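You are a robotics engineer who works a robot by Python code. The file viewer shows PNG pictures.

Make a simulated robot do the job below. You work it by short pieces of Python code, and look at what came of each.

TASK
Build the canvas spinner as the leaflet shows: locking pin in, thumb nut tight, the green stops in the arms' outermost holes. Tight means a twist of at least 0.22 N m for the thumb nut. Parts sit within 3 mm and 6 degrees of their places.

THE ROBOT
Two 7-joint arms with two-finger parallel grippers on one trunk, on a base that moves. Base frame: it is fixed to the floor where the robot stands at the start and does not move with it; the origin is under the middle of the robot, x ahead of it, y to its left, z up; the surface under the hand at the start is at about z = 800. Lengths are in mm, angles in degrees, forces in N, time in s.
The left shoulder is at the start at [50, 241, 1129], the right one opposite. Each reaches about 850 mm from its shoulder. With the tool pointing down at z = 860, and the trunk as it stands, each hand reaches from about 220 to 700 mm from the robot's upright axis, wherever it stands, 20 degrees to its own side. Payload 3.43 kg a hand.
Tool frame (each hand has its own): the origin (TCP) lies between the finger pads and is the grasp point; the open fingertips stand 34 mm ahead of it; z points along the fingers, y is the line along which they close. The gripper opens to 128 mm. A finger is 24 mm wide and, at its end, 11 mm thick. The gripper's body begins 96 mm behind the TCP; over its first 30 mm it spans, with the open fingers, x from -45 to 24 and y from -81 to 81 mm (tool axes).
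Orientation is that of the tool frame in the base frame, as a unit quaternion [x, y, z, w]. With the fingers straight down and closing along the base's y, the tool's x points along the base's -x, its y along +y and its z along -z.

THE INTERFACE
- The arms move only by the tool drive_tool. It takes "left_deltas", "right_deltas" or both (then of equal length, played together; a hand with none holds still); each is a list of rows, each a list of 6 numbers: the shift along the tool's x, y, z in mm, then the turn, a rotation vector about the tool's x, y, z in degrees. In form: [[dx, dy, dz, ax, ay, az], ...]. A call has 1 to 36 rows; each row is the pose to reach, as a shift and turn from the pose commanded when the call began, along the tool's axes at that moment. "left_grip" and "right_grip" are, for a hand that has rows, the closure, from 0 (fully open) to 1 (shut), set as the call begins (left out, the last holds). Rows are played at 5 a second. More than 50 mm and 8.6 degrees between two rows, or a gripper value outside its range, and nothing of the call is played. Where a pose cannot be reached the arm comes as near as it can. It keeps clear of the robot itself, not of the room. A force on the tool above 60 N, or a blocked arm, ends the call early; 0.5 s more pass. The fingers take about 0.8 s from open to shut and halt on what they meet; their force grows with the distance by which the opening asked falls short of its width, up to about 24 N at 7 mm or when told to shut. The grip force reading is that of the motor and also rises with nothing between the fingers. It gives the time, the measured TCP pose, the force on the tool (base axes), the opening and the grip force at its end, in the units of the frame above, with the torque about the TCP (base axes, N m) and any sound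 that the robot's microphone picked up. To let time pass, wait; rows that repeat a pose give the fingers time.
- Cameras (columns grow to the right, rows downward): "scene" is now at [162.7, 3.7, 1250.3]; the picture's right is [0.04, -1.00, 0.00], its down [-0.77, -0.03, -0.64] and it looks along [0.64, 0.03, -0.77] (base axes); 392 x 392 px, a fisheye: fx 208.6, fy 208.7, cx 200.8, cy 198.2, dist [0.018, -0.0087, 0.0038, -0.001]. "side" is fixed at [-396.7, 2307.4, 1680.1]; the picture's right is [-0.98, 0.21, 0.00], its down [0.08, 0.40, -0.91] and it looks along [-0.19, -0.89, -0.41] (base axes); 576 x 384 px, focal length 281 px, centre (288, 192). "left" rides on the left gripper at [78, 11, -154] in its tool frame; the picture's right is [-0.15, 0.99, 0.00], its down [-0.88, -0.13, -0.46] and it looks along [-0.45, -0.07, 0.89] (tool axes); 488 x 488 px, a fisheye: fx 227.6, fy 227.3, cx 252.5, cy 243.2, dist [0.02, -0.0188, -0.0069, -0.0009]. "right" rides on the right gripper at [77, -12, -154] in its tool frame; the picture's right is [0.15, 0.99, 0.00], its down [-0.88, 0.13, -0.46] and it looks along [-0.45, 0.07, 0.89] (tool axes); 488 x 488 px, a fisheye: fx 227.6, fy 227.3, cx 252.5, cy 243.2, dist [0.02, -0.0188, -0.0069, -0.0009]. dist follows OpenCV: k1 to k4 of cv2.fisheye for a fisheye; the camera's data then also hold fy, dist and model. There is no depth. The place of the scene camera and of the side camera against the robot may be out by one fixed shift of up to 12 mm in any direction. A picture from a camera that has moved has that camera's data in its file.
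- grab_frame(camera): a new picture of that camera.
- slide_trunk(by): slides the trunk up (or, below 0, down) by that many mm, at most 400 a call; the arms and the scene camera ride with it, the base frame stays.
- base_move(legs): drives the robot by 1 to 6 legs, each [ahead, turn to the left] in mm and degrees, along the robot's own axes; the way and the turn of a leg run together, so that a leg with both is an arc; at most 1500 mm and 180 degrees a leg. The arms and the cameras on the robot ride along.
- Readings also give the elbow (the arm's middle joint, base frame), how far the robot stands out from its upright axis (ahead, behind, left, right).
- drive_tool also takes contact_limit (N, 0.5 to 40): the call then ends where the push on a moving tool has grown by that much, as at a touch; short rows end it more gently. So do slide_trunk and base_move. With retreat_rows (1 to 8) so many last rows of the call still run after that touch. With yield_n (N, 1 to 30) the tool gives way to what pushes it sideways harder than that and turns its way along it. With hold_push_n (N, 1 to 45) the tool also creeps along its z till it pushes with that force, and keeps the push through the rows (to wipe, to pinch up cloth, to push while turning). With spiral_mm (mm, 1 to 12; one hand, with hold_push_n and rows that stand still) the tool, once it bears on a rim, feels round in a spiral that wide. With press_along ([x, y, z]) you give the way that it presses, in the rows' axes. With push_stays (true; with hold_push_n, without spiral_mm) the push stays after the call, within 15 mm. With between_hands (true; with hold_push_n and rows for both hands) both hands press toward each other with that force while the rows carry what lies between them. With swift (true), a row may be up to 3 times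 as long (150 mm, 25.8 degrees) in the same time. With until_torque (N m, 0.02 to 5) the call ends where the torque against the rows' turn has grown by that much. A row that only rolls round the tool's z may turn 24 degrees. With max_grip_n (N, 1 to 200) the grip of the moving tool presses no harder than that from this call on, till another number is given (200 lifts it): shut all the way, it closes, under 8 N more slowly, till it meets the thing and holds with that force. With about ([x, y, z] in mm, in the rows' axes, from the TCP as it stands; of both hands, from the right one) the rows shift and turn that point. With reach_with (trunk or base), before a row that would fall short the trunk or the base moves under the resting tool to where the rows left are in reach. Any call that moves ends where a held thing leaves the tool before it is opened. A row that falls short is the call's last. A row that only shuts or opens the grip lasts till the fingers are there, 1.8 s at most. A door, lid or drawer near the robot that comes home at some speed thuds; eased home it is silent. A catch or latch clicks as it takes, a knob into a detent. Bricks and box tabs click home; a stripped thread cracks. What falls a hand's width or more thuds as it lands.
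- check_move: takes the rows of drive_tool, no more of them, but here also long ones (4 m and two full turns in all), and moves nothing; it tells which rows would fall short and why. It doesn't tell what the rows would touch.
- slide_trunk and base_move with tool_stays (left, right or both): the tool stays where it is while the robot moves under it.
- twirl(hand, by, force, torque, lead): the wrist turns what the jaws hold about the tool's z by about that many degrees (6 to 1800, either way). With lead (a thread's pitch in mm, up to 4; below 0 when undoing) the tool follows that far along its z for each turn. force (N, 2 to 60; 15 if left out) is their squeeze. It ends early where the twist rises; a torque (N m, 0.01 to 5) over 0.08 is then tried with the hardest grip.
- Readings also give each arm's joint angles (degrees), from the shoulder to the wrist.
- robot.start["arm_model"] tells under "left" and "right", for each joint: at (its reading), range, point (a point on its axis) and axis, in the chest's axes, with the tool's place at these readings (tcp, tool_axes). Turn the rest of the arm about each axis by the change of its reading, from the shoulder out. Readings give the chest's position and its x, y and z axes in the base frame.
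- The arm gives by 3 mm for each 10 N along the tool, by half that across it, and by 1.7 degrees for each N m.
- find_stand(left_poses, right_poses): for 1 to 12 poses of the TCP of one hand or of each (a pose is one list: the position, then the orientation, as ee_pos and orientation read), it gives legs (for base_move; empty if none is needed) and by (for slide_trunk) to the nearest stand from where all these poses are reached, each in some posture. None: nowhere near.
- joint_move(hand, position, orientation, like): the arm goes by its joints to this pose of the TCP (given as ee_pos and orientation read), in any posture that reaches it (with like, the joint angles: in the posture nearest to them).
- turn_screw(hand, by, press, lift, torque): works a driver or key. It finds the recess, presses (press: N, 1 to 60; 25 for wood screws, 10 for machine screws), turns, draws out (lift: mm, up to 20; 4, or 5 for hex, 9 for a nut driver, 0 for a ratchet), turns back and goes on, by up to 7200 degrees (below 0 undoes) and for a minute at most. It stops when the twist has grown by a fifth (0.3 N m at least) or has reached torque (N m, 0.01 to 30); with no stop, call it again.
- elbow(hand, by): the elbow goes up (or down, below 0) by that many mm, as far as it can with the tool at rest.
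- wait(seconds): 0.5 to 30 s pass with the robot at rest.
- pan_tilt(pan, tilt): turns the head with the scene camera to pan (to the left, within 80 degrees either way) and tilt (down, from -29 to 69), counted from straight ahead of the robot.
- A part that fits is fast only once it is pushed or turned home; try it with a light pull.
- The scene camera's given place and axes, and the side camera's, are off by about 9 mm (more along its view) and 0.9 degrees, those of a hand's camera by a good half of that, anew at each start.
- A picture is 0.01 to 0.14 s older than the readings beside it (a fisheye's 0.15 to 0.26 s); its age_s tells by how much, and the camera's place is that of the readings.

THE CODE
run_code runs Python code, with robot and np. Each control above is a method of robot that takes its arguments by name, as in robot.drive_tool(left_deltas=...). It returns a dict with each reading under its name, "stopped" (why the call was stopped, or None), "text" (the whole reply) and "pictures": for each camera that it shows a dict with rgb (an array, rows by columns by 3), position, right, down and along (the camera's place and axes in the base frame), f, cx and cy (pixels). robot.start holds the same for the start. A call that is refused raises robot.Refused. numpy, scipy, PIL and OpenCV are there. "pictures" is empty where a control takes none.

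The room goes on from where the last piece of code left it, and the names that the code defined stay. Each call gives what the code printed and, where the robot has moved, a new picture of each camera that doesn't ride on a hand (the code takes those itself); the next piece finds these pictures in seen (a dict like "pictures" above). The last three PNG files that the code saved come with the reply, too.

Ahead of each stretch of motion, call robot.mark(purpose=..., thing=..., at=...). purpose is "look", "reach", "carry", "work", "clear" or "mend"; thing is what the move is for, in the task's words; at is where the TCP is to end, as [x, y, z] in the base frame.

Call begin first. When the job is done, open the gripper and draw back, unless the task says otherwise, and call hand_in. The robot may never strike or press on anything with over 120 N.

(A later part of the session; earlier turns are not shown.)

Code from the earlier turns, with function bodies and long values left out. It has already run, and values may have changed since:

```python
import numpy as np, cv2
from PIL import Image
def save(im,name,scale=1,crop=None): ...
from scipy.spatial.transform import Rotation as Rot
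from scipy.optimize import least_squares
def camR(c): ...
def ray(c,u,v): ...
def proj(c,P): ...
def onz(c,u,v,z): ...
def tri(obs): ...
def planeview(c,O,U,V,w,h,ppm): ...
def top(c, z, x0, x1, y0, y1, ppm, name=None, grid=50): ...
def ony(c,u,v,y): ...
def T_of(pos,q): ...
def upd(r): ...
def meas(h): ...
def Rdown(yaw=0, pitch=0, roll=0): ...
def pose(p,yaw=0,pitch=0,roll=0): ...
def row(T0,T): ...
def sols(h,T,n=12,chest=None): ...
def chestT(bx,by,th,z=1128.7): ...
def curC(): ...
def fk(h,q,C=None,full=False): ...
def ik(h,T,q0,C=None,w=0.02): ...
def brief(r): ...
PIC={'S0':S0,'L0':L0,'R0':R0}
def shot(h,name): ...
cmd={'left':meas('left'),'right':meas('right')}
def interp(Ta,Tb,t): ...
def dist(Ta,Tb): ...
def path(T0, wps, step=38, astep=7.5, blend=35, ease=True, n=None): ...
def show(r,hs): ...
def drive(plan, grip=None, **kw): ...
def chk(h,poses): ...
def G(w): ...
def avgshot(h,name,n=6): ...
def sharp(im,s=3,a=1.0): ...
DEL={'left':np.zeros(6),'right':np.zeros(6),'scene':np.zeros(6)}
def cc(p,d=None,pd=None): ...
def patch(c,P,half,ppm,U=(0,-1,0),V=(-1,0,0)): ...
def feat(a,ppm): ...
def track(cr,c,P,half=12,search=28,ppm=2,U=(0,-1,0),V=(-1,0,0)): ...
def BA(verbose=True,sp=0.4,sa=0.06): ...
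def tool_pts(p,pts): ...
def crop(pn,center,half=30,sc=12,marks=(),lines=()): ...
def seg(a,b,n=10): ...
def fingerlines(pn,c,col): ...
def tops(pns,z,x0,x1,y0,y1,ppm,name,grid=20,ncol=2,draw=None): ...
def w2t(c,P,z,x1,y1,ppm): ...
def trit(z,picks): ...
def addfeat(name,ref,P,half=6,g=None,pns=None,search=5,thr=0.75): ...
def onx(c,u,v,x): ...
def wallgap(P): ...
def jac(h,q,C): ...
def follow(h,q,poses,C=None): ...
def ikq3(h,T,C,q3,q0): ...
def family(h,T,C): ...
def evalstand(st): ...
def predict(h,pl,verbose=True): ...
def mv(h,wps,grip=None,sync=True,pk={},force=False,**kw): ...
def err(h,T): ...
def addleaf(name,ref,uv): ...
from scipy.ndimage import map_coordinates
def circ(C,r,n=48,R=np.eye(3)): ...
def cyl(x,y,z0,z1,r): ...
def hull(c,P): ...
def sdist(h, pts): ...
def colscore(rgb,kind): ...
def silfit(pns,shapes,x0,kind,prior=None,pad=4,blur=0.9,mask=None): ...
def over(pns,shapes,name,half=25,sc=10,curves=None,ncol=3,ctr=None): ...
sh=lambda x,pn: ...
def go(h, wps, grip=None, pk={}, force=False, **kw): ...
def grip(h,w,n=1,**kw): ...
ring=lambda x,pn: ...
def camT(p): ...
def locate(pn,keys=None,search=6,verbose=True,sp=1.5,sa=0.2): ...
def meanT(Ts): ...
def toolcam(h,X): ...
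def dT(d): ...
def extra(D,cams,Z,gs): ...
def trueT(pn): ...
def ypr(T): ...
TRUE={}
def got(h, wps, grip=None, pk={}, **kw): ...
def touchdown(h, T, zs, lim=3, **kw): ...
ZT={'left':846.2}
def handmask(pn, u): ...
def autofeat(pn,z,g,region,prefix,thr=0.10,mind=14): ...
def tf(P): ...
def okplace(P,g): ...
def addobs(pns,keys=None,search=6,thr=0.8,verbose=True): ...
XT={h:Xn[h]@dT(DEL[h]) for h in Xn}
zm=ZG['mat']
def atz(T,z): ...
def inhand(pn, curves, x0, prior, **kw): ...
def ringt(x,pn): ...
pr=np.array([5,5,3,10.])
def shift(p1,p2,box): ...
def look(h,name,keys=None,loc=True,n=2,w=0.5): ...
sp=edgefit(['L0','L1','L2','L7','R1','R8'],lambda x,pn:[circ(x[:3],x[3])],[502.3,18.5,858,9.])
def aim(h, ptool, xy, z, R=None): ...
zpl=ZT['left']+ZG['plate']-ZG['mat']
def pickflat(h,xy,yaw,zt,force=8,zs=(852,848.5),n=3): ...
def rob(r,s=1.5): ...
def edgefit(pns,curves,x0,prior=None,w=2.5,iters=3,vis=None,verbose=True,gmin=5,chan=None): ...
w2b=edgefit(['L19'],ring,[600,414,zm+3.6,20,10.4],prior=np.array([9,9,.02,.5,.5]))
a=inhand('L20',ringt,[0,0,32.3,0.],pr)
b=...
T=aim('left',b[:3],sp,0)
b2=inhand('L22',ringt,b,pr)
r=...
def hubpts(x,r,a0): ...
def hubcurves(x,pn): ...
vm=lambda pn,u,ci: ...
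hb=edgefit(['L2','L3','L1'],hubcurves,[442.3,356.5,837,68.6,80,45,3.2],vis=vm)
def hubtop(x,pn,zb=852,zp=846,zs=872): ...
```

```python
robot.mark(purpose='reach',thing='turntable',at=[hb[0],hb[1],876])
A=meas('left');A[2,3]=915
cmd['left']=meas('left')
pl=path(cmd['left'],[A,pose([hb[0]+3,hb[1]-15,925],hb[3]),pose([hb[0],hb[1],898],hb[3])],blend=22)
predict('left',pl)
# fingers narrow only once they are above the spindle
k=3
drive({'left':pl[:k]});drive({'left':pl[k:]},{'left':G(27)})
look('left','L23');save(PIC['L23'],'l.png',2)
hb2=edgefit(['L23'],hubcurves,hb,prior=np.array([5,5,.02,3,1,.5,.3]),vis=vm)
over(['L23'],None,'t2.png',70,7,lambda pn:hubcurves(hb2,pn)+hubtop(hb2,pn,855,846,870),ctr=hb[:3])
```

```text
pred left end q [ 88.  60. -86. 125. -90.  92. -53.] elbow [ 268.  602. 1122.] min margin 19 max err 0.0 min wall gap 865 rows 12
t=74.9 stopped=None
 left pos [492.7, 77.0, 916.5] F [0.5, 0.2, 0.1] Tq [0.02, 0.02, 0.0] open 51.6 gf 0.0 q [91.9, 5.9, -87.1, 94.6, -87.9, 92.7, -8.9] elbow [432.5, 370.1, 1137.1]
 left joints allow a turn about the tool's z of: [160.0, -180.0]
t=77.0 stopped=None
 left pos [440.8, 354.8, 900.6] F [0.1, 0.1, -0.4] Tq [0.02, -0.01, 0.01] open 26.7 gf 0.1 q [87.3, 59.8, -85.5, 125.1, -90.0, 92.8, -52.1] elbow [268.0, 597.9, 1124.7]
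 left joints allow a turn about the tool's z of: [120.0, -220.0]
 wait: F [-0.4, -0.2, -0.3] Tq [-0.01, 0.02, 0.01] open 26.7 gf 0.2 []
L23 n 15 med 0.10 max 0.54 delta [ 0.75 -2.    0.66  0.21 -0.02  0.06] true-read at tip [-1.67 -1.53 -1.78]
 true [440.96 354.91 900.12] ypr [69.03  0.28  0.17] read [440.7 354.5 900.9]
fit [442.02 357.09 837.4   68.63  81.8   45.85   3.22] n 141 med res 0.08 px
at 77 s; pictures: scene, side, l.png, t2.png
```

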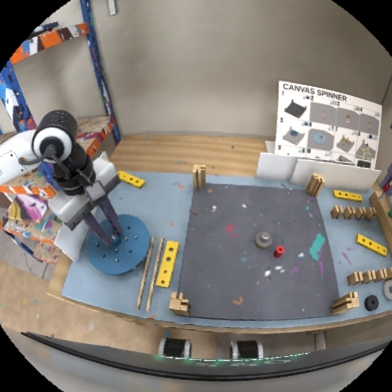

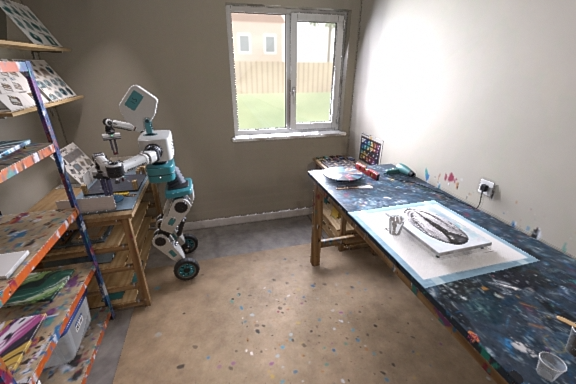

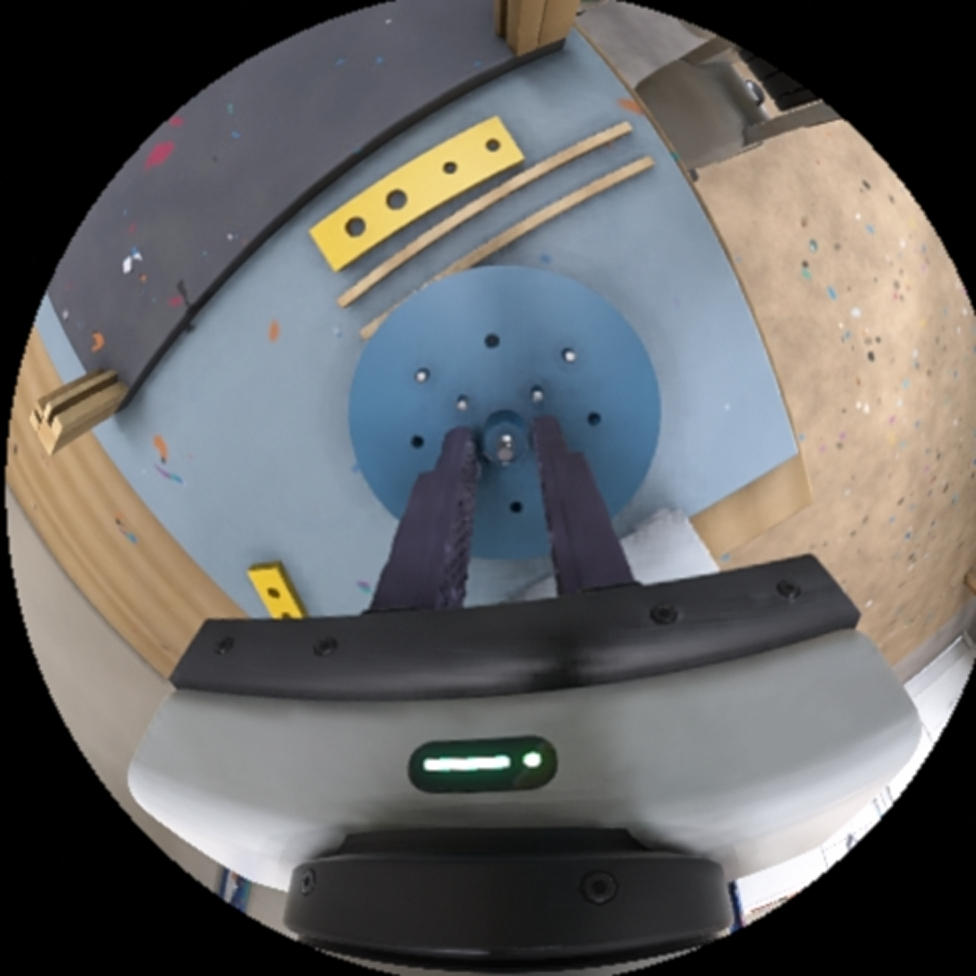

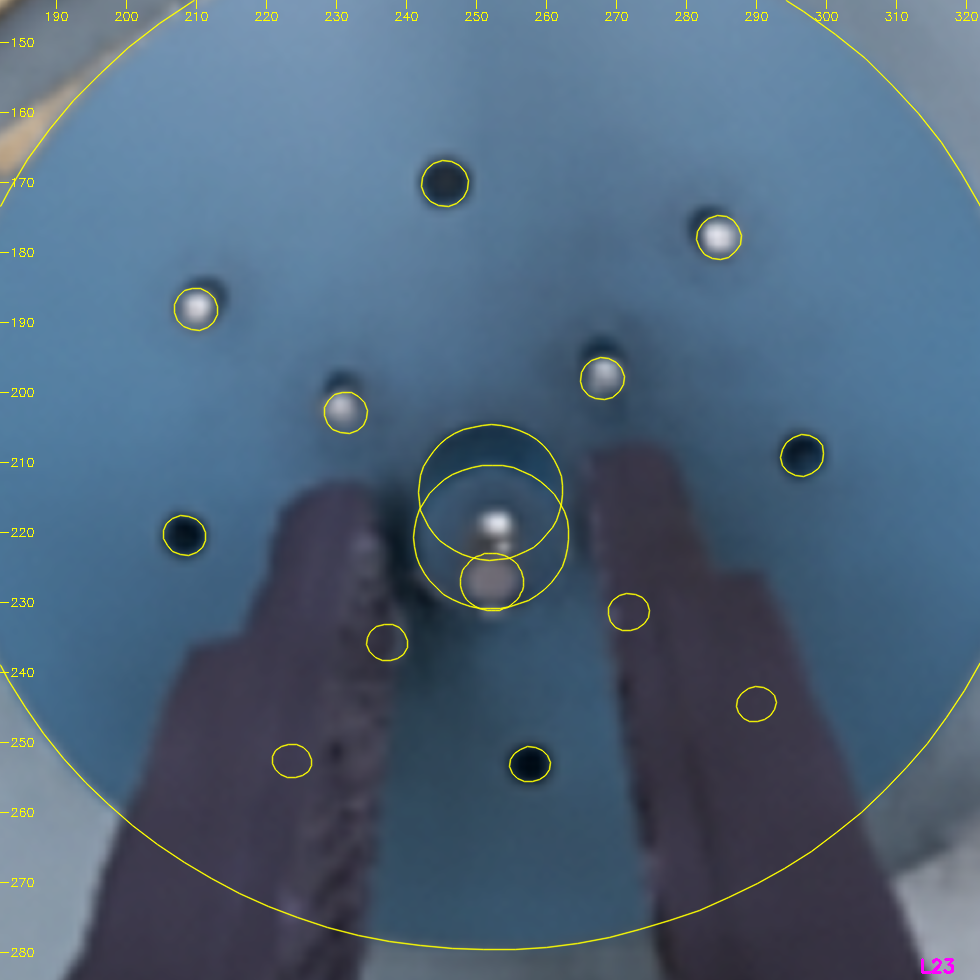

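```python
bs=edgefit(['L7','L13','L17','L21','L2','R8'],lambda x,pn:[circ(x[:3],x[3]),circ(x[:3],x[4],24)],[472.3,-16.5,852.5,10,3.2],vis=vm)
bang=np.degrees(np.arctan2(bs[1]-sp[1],bs[0]-sp[0]));print('bush',bang,np.linalg.norm(bs[:2]-sp[:2]))
T=pose([hb2[0],hb2[1],0],hb2[3])
r=touchdown('left',T,[896,891,886,881,877.5,876],4)
if not r['stopped']:
    r=grip('left',0,max_grip_n=200)
    look('left','L24',w=0)
    def hubT(x):
        T=np.eye(4);T[:3,3]=x[:3];T[:3,:3]=Rot.from_euler('xyz',[x[4],x[5],x[3]],degrees=True).as_matrix();return T
    def hubt(x,pn):
        T=hubT(x);R=T[:3,:3]
        return [circ(x[:3],81.8,96,R)]+[circ(x[:3]+R@[45.9*np.cos(a),45.9*np.sin(a),0],3.2,16,R) for a in np.radians(90*np.arange(4))]
    vt=lambda pn,u,ci:handmask(pn,u)
    ha=inhand('L24',hubt,[0,0,38.6,0,0,0.],np.array([5,5,5,5,3,3.]),vis=vt)
    over(['L24t'],None,'t1.png',100,5,lambda pn:hubt(ha,pn))
```

```text
fit [472.14 -15.88 853.35   9.09   3.11] n 433 med res 0.09 px
bush -131.1204318992536 45.62729887753741
t=79.1 stopped=None
 left pos [442.6, 359.5, 875.7] F [-0.1, -0.2, 0.0] Tq [-0.02, 0.02, -0.02] open 26.7 gf 0.1 q [84.2, 60.4, -87.1, 124.7, -93.5, 89.8, -53.7] elbow [265.5, 602.6, 1112.4]
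 left joints allow a turn about the tool's z of: [110.0, -220.0]
t=79.9 stopped=None
 left pos [442.7, 359.5, 875.5] F [0.3, -0.8, -0.7] Tq [-0.03, -0.02, -0.01] open 21.3 gf 23.2 q [84.1, 60.4, -87.1, 124.7, -93.6, 89.8, -53.7] elbow [265.5, 602.6, 1112.4]
 left joints allow a turn about the tool's z of: [110.0, -220.0]
L24 n 11 med 0.17 max 0.53 delta [ 0.87 -1.17  0.59  0.15 -0.13  0.08] true-read at tip [-1.   -0.88 -1.26]
 true [442.49 358.37 874.73] ypr [68.56 -0.17 -0.21] read [442.7 359.5 875.5]
fit [ 1.31 -0.32 37.82 -0.11 -0.07  0.  ] n 148 med res 0.09 px
at 80 s; pictures: scene, side, t1.png
```

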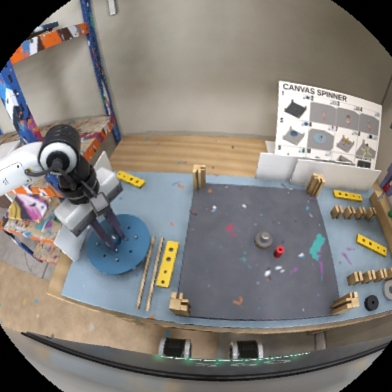

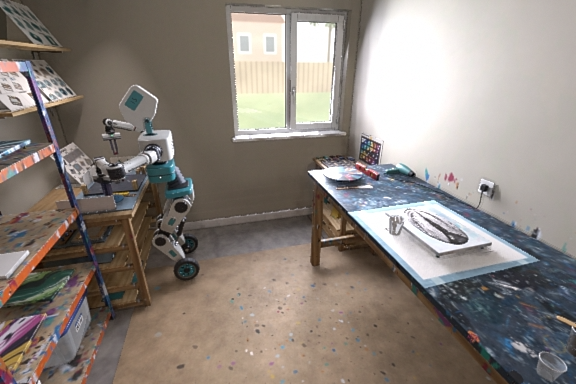

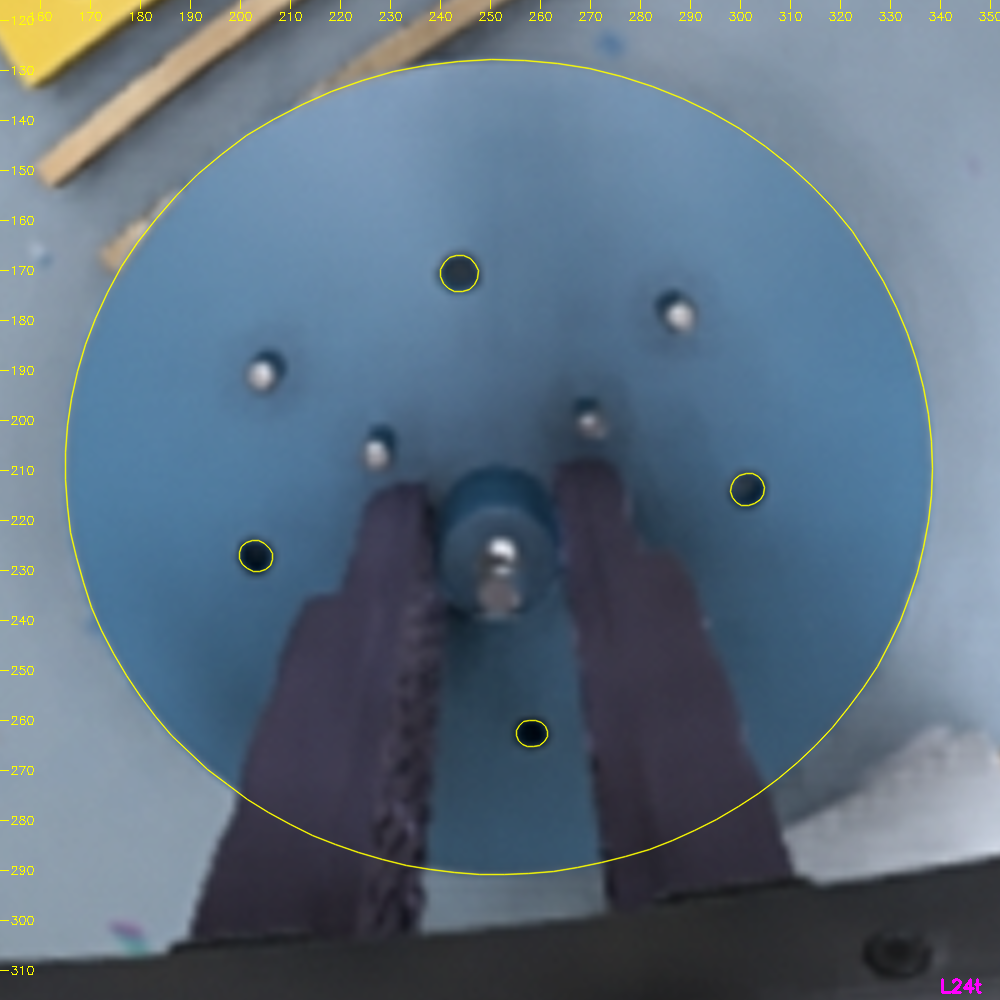

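```python
robot.mark(purpose='carry',thing='turntable',at=[sp[0],sp[1],904])
yawh=bang+180
A=TRUE['left'].copy();A[2,3]=935
Tg=aim('left',ha[:3],sp,927.5,Rdown(yawh))
B=Tg.copy();B[:3,3]+=[-6,35,10]
r=got('left',[A,B,Tg],pk=dict(blend=25,step=32))
look('left','L25');save(PIC['L25'],'l.png',2)
ha2=inhand('L25',hubt,ha,np.array([5,5,5,5,3,3.]),vis=vt)
H=PIC['L25']['T']@hubT(ha2);print('hub top',H[:3,3],'bottom',(H@[0,0,27.8,1])[:3],'axis',H[:3,2],'hole dir',np.degrees(np.arctan2(H[1,0],H[0,0])),sp)
avgshot('right','R9',2);locate('R9');save(PIC['R9'],'r.png',4,(200,0,440,120))
```

```text
pred left end q [ 92.  -5. -86.  82. -88.  94. -50.] elbow [ 436.  312. 1143.] min margin 18 max err 0.2 min wall gap 861 rows 14
t=83.2 stopped=None
 left pos [501.7, 19.7, 926.6] F [0.3, 0.5, -3.5] Tq [0.01, 0.03, 0.03] open 21.3 gf 24.2 q [92.8, -5.4, -86.3, 82.0, -87.7, 93.9, -50.0] elbow [437.0, 312.3, 1140.7]
 left joints allow a turn about the tool's z of: [120.0, -220.0]
 wait: F [-0.5, -0.2, -1.6] Tq [-0.02, -0.04, -0.01] open 21.3 gf 23.5 []
L25 n 32 med 0.15 max 0.45 delta [-0.38 -0.26 -0.01  0.12 -0.07  0.1 ] true-read at tip [-0.1  -0.86 -0.27]
 true [501.4   18.63 926.35] ypr [48.86  0.02  0.2 ] read [501.4  19.8 926.5]
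fit [ 1.37 -0.3  37.58 -0.12 -0.13  0.05] n 148 med res 0.07 px
hub top [500.63  17.5  888.77] bottom [500.5   17.6  860.97] axis [-0.  0. -1.] hole dir -131.0215652063893 [502.14  18.49 858.15   8.95]
R9 n 29 med 0.16 max 0.38 delta [ 1.26  1.15  0.23  0.05  0.02 -0.16] true-read at tip [ 1.6  -0.19  0.25]
at 84 s; pictures: scene, side, l.png, r.png
```

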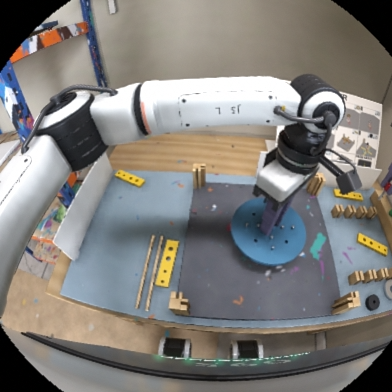

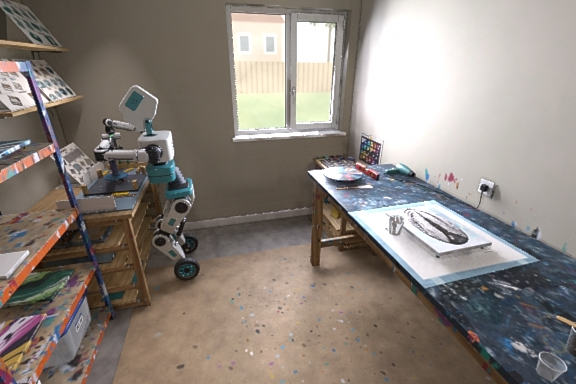

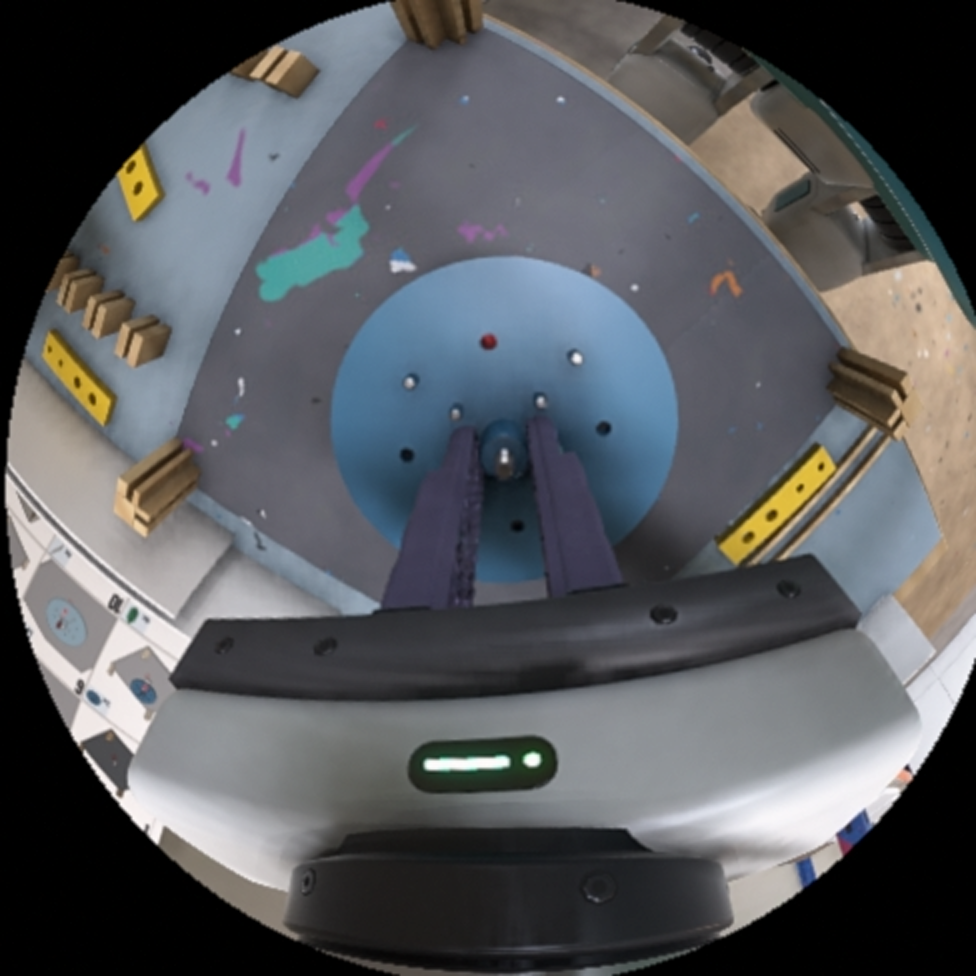

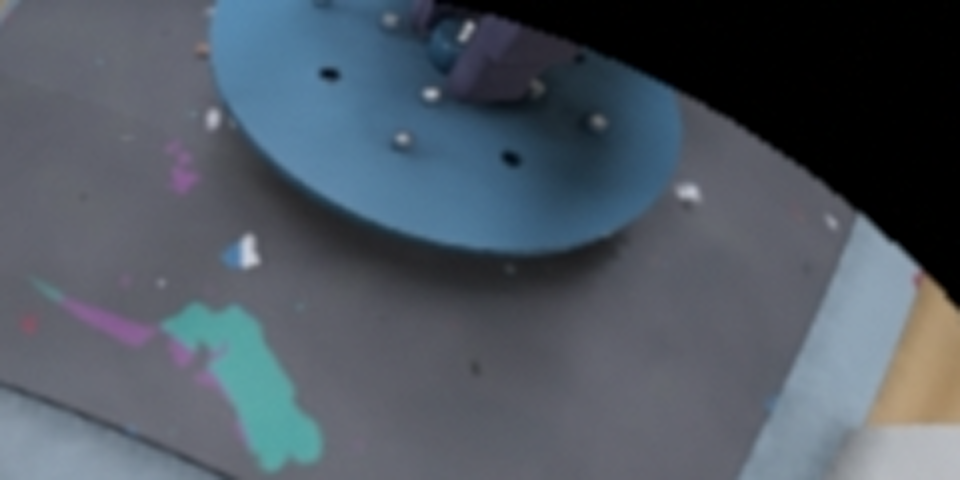

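```python
pb=(hubT(ha2)@[0,0,27.8,1])[:3]
T=aim('left',pb,sp,0);print(T[:3,3])
r=touchdown('left',T,[926,924.8,923.3,921.8,920,917,913,910,908,906.5,905.3,904.3,903.3,902.3,901.3],6)
look('left','L26');ha3=inhand('L26',hubt,ha2,np.array([5,5,5,5,3,3.]),vis=vt)
H=PIC['L26']['T']@hubT(ha3);print('hub top',H[:3,3],'bottom',(H@[0,0,27.8,1])[:3],'axis',H[:3,2],'hole dir',np.degrees(np.arctan2(H[1,0],H[0,0])),sp)
over(['L26'],None,'t1.png',14,25,lambda pn:[circ(bs[:3],bs[4]),circ((H@[45.9,0,0,1])[:3],3.2)])
```

```text
[503.04  19.52   0.  ]
 [left off target by 6.7 mm 0.2 deg]
t=86.9 stopped=stopped in row 13 (left hand): the force on the tool changed by as much as was asked; the commanded pose now lies on the row's line, as far along as the tool got
 left pos [503.5, 19.8, 908.0] F [0.3, 0.7, -2.6] Tq [-0.02, 0.05, 0.0] open 21.3 gf 23.7 q [91.1, -5.1, -87.9, 82.1, -89.1, 92.3, -50.3] elbow [437.1, 309.0, 1130.9]
 left joints allow a turn about the tool's z of: [120.0, -220.0]
 stopped in row 13 (left hand): the force on the tool changed by as much as was asked; the commanded pose now lies on the row's line, as far along as the tool got
 wait: F [-0.1, 1.0, -2.0] Tq [0.01, 0.01, 0.01] open 21.3 gf 24.4 []
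L26 n 32 med 0.18 max 0.44 delta [ 0.15 -0.53 -0.07  0.05  0.06  0.03] true-read at tip [-0.74 -0.15 -0.24]
 true [503.41  20.04 907.76] ypr [48.86  0.    0.21] read [503.6  19.7 908. ]
fit [ 1.33 -0.32 37.56 -0.17 -0.17  0.2 ] n 147 med res 0.07 px
hub top [502.67  18.92 870.2 ] bottom [502.47  18.97 842.4 ] axis [-0.01  0.   -1.  ] hole dir -130.96907459385304 [502.14  18.49 858.15   8.95]
at 87 s; pictures: scene, side, t1.png
```

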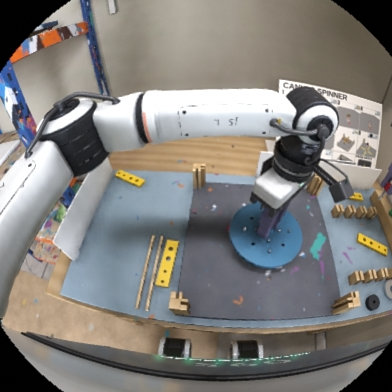

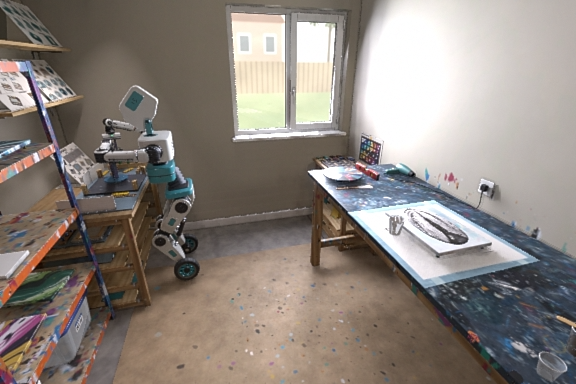

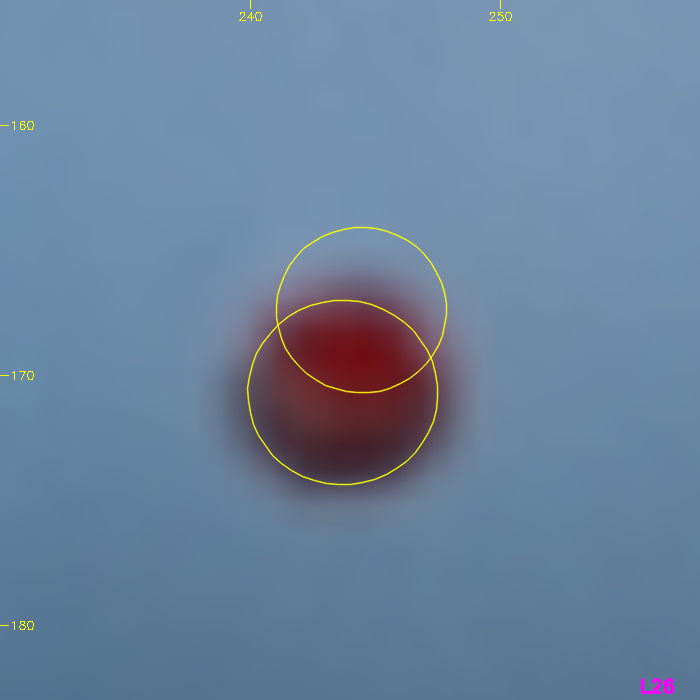

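```python
robot.mark(purpose='work',thing='turntable',at=[503,20,906])
r=robot.drive_tool(left_deltas=[[0]*6]*3,hold_push_n=6);upd(r);show(r,['left'])
robot.mark(purpose='clear',thing='turntable',at=[503,20,950])
r=grip('left',27)
look('left','L27');ha3=inhand('L27',hubt,ha2,np.array([5,5,5,5,3,3.]),vis=vt)
H=PIC['L27']['T']@hubT(ha3);print('hub top',H[:3,3],'bottom',(H@[0,0,27.8,1])[:3],'axis',H[:3,2],'hole dir',np.degrees(np.arctan2(H[1,0],H[0,0])),sp)
# arm C and the stick beside it
def armT(x):
    T=np.eye(4);T[:3,3]=x[:3];T[:3,:3]=Rot.from_euler('z',x[3],degrees=True).as_matrix();return T
AG=dict(L0=-11.,L1=104.,W=14.,h=[0,24.5,55,80],r=[3.3,3.3,5.2,5.2])
def armlocal(g=AG):
    L0_,L1_,W=g['L0'],g['L1'],g['W']
    return [seg([L0_+2,W,0],[L1_-2,W,0],40),seg([L0_+2,-W,0],[L1_-2,-W,0],40),seg([L0_,-W+2,0],[L0_,W-2,0],12),seg([L1_,-W+2,0],[L1_,W-2,0],12)]+[circ([h_,0,0],r_,20) for h_,r_ in zip(g['h'],g['r'])]
def armc(x,pn,g=AG):
    T=armT(x);return [P@T[:3,:3].T+T[:3,3] for P in armlocal(g)]
lum=lambda im:im[...,0]*0.6+im[...,1]*0.6
def armfree(x,pn): return armc(x,pn,dict(L0=x[4],L1=x[5],W=x[6],h=[0,x[7],x[8],x[9]],r=[x[10],x[10],x[11],x[11]]))
xa=edgefit(['L3','L8','L23','L7'],armfree,[377,226.5,819.7,0.5,-11,104,14,24.5,55,80,3.3,5.2],vis=vm,chan=lum)
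over(['L23','L7'],None,'t1.png',62,6,lambda pn:armfree(xa,pn))
def stick(x,pn):
    d=np.array([np.cos(np.radians(x[3])),np.sin(np.radians(x[3])),0]);nn=np.array([-d[1],d[0],0]);O=np.array([x[0],x[1],x[2]])
    return [seg(O-85*d+s_*x[4]*nn,O+85*d+s_*x[4]*nn,40) for s_ in(-1,1)]
xs=edgefit(['L3','L8','L23','L7','L19'],stick,[397,250.5,815.5,3.5,3],prior=np.array([.01,5,5,3,2]),vis=vm,chan=lambda im:im[...,0]*1.2)
over(['L23','L8'],None,'t2.png',62,6,lambda pn:stick(xs,pn))
```

```text
t=88.2 stopped=None
 left pos [503.5, 19.8, 907.9] F [-0.6, 1.4, 3.6] Tq [0.02, 0.02, 0.01] open 21.3 gf 23.4 q [91.1, -5.0, -87.9, 82.2, -89.2, 92.2, -50.3] elbow [437.2, 311.2, 1130.9]
 left joints allow a turn about the tool's z of: [120.0, -220.0]
t=89.5 stopped=None
 left pos [503.7, 19.7, 908.1] F [0.9, -0.8, -0.3] Tq [0.0, 0.01, -0.01] open 27.5 gf 0.0 q [91.1, -5.1, -87.9, 82.1, -89.1, 92.3, -50.4] elbow [434.0, 312.1, 1132.9]
 left joints allow a turn about the tool's z of: [120.0, -220.0]
 wait: F [-1.3, -0.3, 0.1] Tq [0.02, 0.02, -0.05] open 27.5 gf 0.1 []
L27 n 32 med 0.18 max 0.48 delta [ 0.14 -0.58 -0.05  0.05  0.05  0.03] true-read at tip [-0.74 -0.19 -0.28]
 true [503.48  20.03 907.82] ypr [48.86  0.    0.22] read [503.6  19.7 908.1]
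fit [ 1.33 -0.12 38.01 -0.06  0.23  0.29] n 140 med res 0.07 px
hub top [502.58  19.05 869.81] bottom [502.49  18.94 842.01] axis [-0. -0. -1.] hole dir -131.07767183836762 [502.14  18.49 858.15   8.95]
fit [376.16 227.01 819.03   0.14 -10.07 102.13  14.1   24.03  55.08  80.1    3.16   5.3 ] n 707 med res 0.08 px
fit [397.   251.22 816.73   3.62   2.75] n 311 med res 0.07 px
at 90 s; pictures: scene, side, t1.png, t2.png
```

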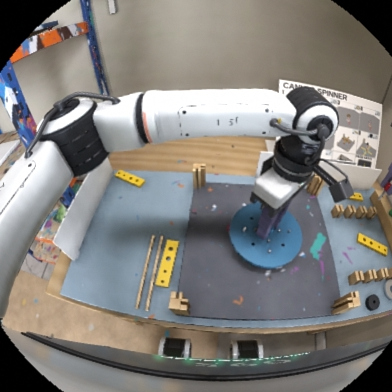

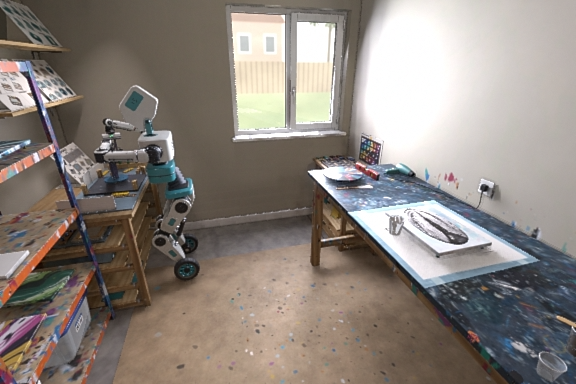

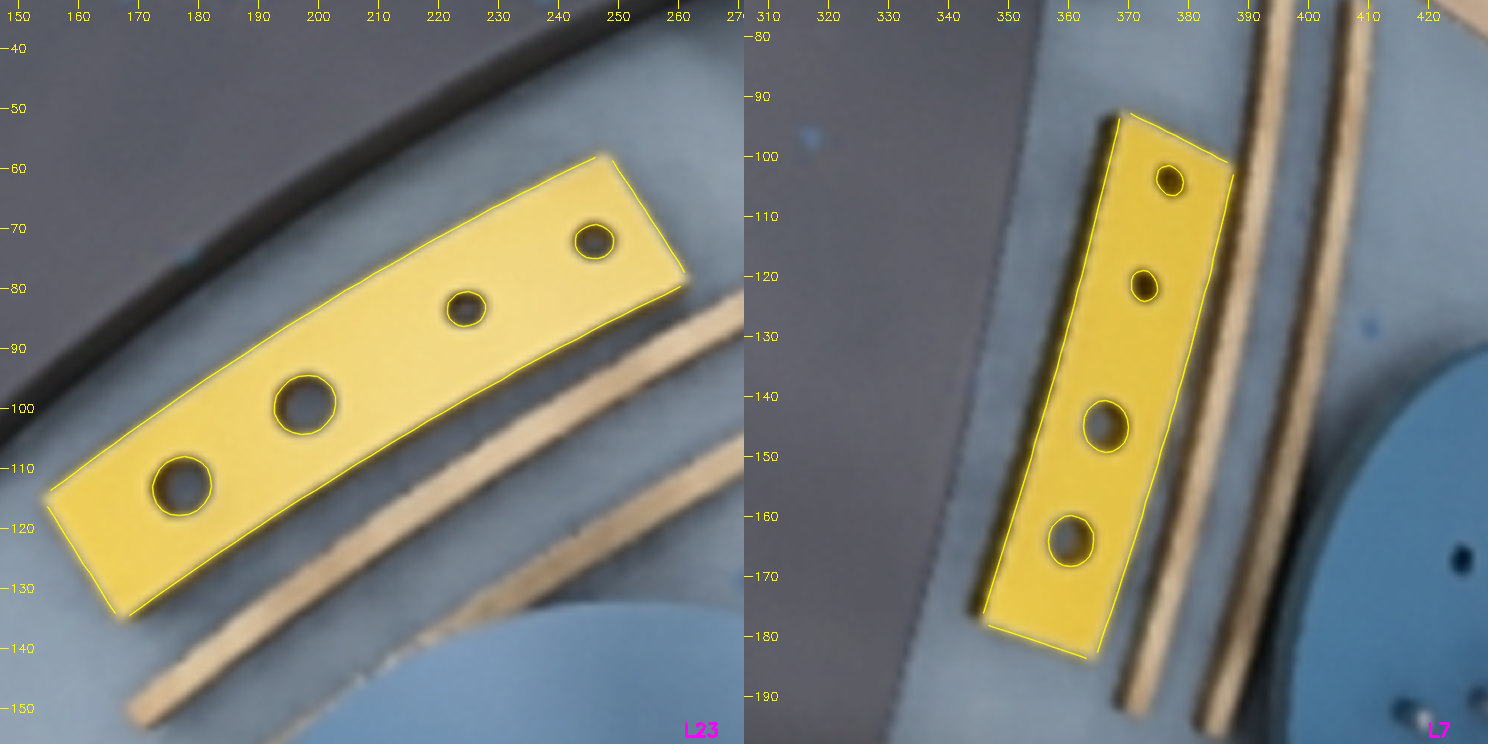

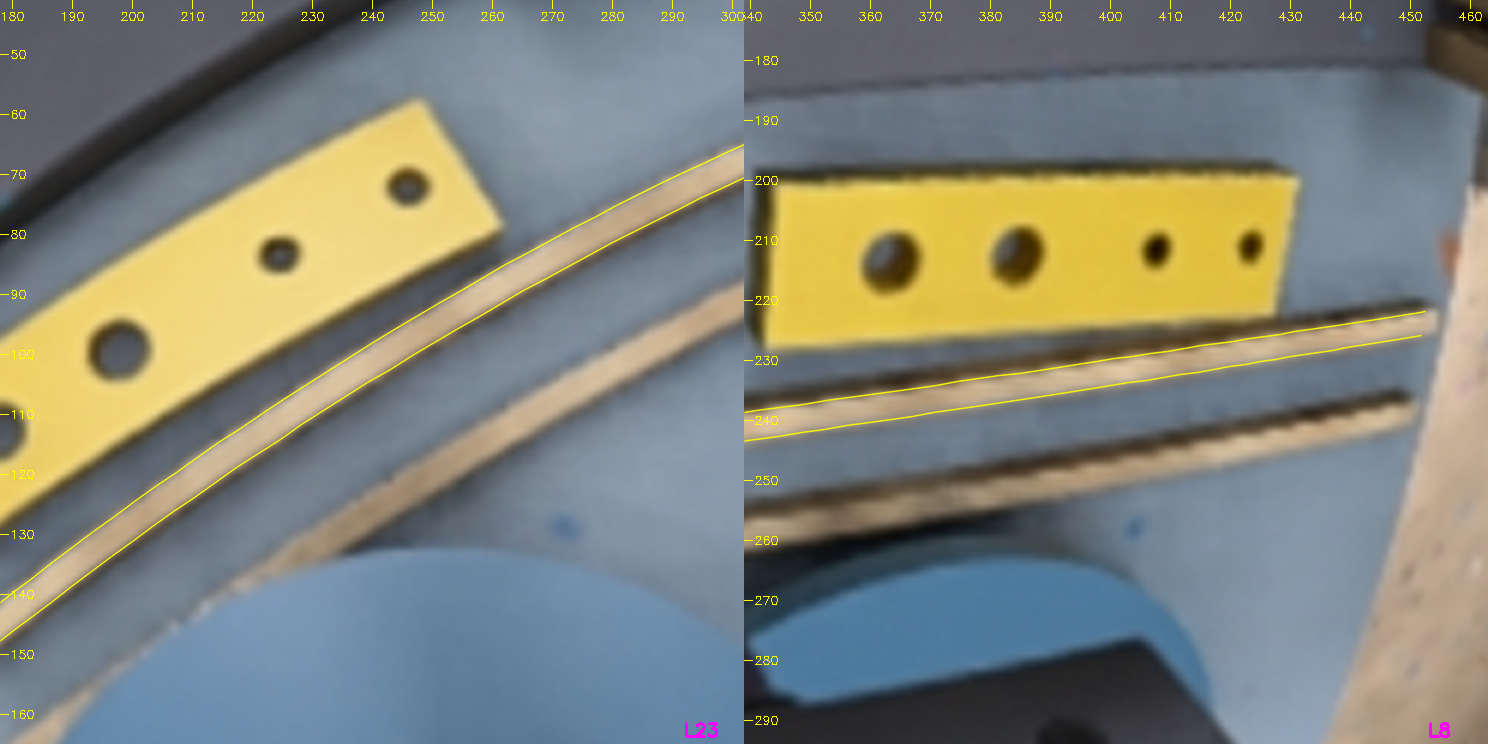

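```python
AG=dict(L0=-10.,L1=102.,W=14.05,h=[0,24.,55,80],r=[3.2,3.2,5.3,5.3])
def armc(x,pn): 
    T=armT(x);return [P@T[:3,:3].T+T[:3,3] for P in armlocal(AG)]
def mk_t(pn):
    p=dict(PIC[pn]);c=toolcam(p['cam'],XT[p['cam']]@np.linalg.inv(dT(DEL[p['cam']])))
    for k in('position','right','down','along'): p[k]=c[k]
    p.pop('_R',None);PIC[pn+'t']=p;return pn+'t'
for pn in['R5','R6','R7','R9']: mk_t(pn)
xp5=silfit(['R5t'],sh,np.array([1,0,20,37.5,7.]),'red',prior=np.array([5,5,3,.01,1]))
xp7=silfit(['R7t','R9t'],sh,xp5,'red',prior=np.array([5,5,.01,.01,1]));print(xp5,xp7)
over(['R5t','R7t','R9t'],lambda pn:sh(xp5 if pn=='R5t' else xp7,pn),'t1.png',18,13,lambda pn:[circ([xp7[0],xp7[1],37.5+L],2.75) for L in(20,30)])
Image.fromarray(np.hstack([crop(pn,(253,218),18,13) for pn in['R7','R8','R9']])).save('t2.png')
```

```text
[ 0.59 -1.2  22.98 37.5   7.01] [ 0.69  0.48 22.98 37.5   6.86]
at 90 s; pictures: t1.png, t2.png
```

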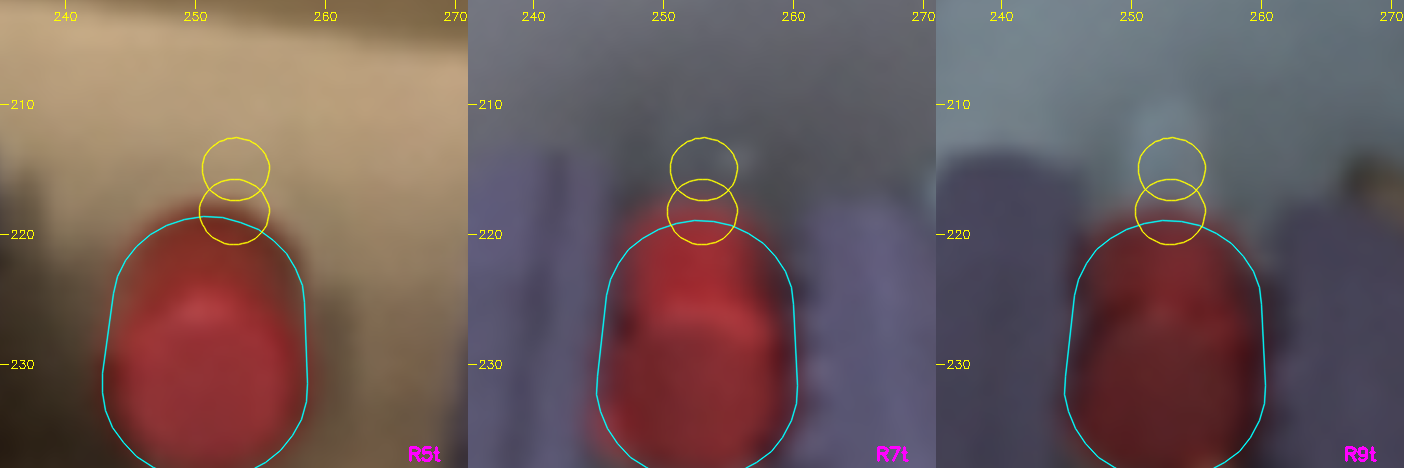

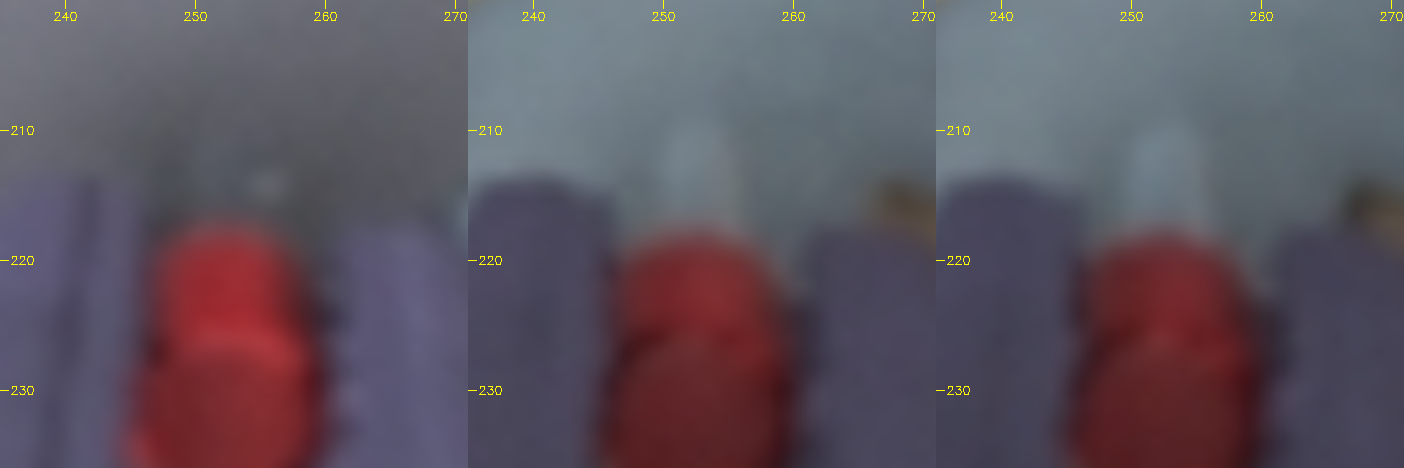

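```python
def mv2(wl,wr,gl=None,gr=None,pk={},true=(False,False),delay=(0,0),**kw):
    for h,t in zip(('left','right'),true): cmd[h]=TRUE[h].copy() if t else meas(h)
    pl=path(cmd['left'],wl,**pk);prr=path(cmd['right'],wr,**pk)
    pl=[cmd['left'].copy()]*delay[0]+pl;prr=[cmd['right'].copy()]*delay[1]+prr
    N=max(len(pl),len(prr));pl+=[pl[-1]]*(N-len(pl));prr+=[prr[-1]]*(N-len(prr))
    ok=predict('left',pl)&predict('right',prr)
    print(' min TCP distance %.0f'%min(np.linalg.norm(a[:2,3]-b[:2,3]) for a,b in zip(pl,prr)))
    t=robot.check_move(left_deltas=[[float(x) for x in row(cmd['left'],T)] for T in pl],right_deltas=[[float(x) for x in row(cmd['right'],T)] for T in prr])['text']
    if 'fall short' in t or not ok: print('NOT MOVED',t);return None
    g={}
    if gl is not None: g['left']=G(gl)
    if gr is not None: g['right']=G(gr)
    return drive({'left':pl,'right':prr},g,**kw)
HOLE=(H@[45.9,0,0,1])[:3];ZD=H[2,3];print(HOLE)
armC=edgefit(['L3','L8','L23','L7'],armc,xa[:4],vis=vm,chan=lum)
gC=(armT(armC)@[46,0,0,1])[:3]
robot.mark(purpose='carry',thing='locking pin',at=[HOLE[0],HOLE[1],ZD+38])
A=meas('left');A[2,3]=958
Tp=aim('right',[0.7,0.3,0],HOLE,955,Rdown(-68))
r=mv2([A,pose([gC[0]+5,gC[1]-10,935],5),pose([gC[0],gC[1],872],armC[3])],[atz(aim('right',[0,0,0],HOLE+[6,-16,0],0,Rdown(-68)),990),Tp],gl=32,pk=dict(blend=22),delay=(0,4))
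if r:
    look('right','R10');look('left','L28',w=0)
    save(PIC['R10'],'r.png',2);save(PIC['L28'],'l.png',2)
```

```text
[472.42 -15.55 870.04]
fit [376.23 227.01 819.07   0.14] n 707 med res 0.08 px
 pred left end q [ 84.  36. -87. 126. -94.  92. -97.] elbow [ 364.  522. 1097.] min margin 17 max err 0.0 min wall gap 859 rows 13
 pred right end q [ 95.  41. -82. 122. -81.  97. -24.] elbow [ 444. -313. 1149.] min margin 4 max err 0.0 min wall gap 134 rows 13
 min TCP distance 249
t=93.0 stopped=None
 left pos [423.9, 228.2, 870.3] F [-0.1, 0.2, 0.4] Tq [0.02, 0.0, 0.01] open 32.4 gf 0.0 q [83.8, 36.7, -86.9, 125.6, -94.4, 92.4, -97.7] elbow [363.0, 521.0, 1095.9]
 right pos [474.6, -15.7, 953.9] F [-0.1, 0.8, -0.1] Tq [0.02, 0.01, 0.04] open 12.4 gf 23.9 q [95.2, 40.8, -82.0, 121.8, -80.5, 97.4, -23.6] elbow [443.6, -313.0, 1146.7]
 left joints allow a turn about the tool's z of: [70.0, -270.0]
 right joints allow a turn about the tool's z of: [200.0, -150.0]
 wait: F [-0.1, 0.1, -0.3] Tq [0.0, -0.02, -0.02] open 12.4 gf 23.8 []
R10 n 34 med 0.13 max 0.63 delta [ 0.16  0.45  0.7  -0.06  0.04  0.02] true-read at tip [ 0.75 -0.63 -0.33]
 true [474.2  -15.99 954.18] ypr [-68.17  -0.24  -0.06] read [474.5 -15.6 953.7]
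L28 n 19 med 0.16 max 0.80 delta [ 0.66 -0.1   0.09 -0.03  0.07  0.02] true-read at tip [ 0.19  0.88 -0.08]
 true [424.89 227.94 870.67] ypr [0.06 0.02 0.04] read [423.9 228.2 870.3]
at 93 s; pictures: scene, side, r.png, l.png
```

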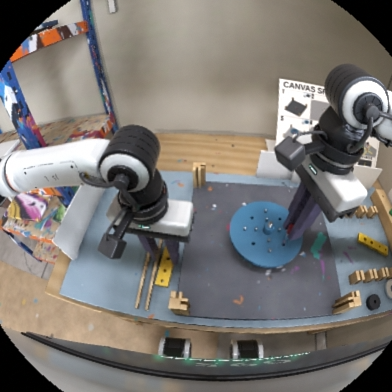

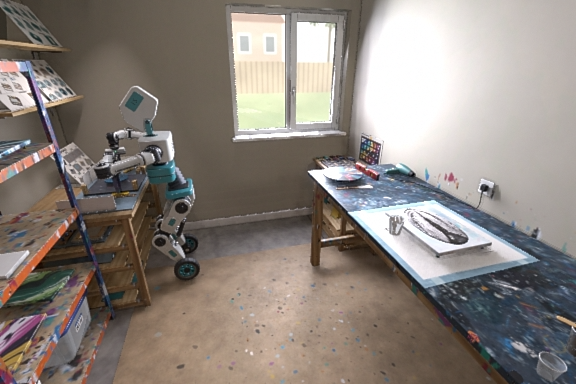

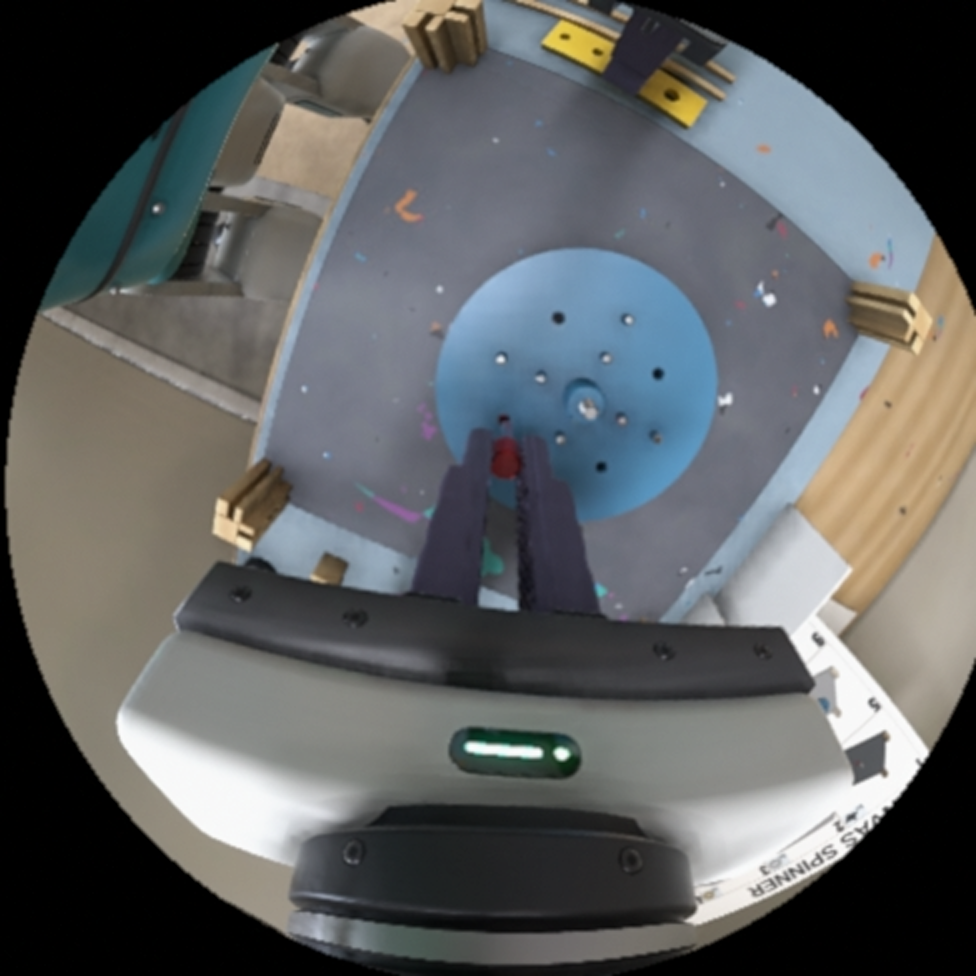

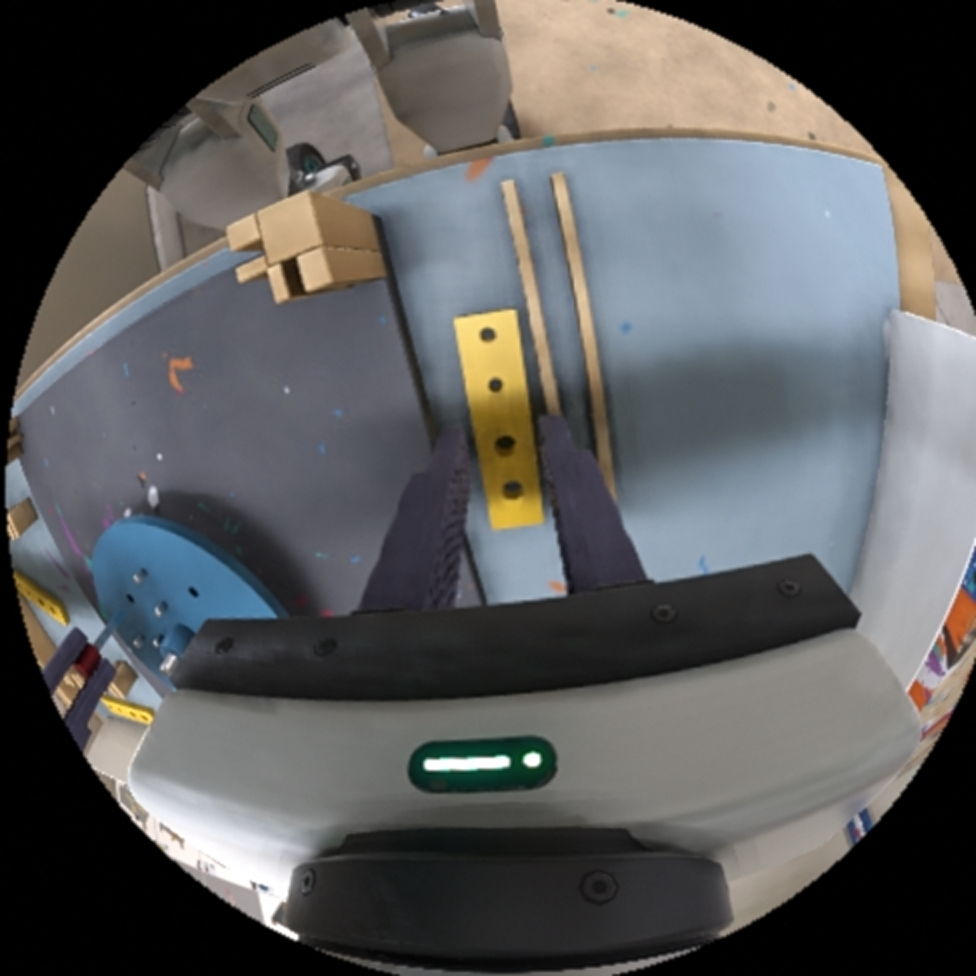

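```python
hm=edgefit(['R10'],hubcurves,[502.5,19,869.8,48.9,81.8,45.9,3.2],prior=np.array([5,5,1,3,.1,.1,.3]),vis=vm)
HOLE=hubpts(hm,hm[5],180)[0]+[0,0,hm[2]];print(HOLE,bs)
TR=PIC['R10']['T']
pincur=lambda pn:[circ(HOLE,3.2)]+[tool_pts(PIC['R10'],circ([0.7,0.3,37.5+L],2.75)) for L in(0,36)]
avgshot('scene','S4',3);locate('S4')
over(['R10','L28','S4'],None,'t1.png',18,13,pincur,ctr=HOLE+[0,0,20])
Image.fromarray(np.hstack([crop(pn,proj(cc(pn),HOLE+[0,0,20]),18,13) for pn in['R10','L28','S4']])).save('t2.png')
```

```text
fit [502.58  19.12 869.68  48.76  81.84  45.83   2.94] n 144 med res 0.07 px
[472.37 -15.34 869.68] [472.14 -15.88 853.35   9.09   3.11]
S4 n 25 med 0.12 max 0.87 delta [-0.66  0.74  0.14  0.03 -0.09 -0.01] true-read at tip [-0.25  1.29 -0.7 ]
at 93 s; pictures: t1.png, t2.png
```

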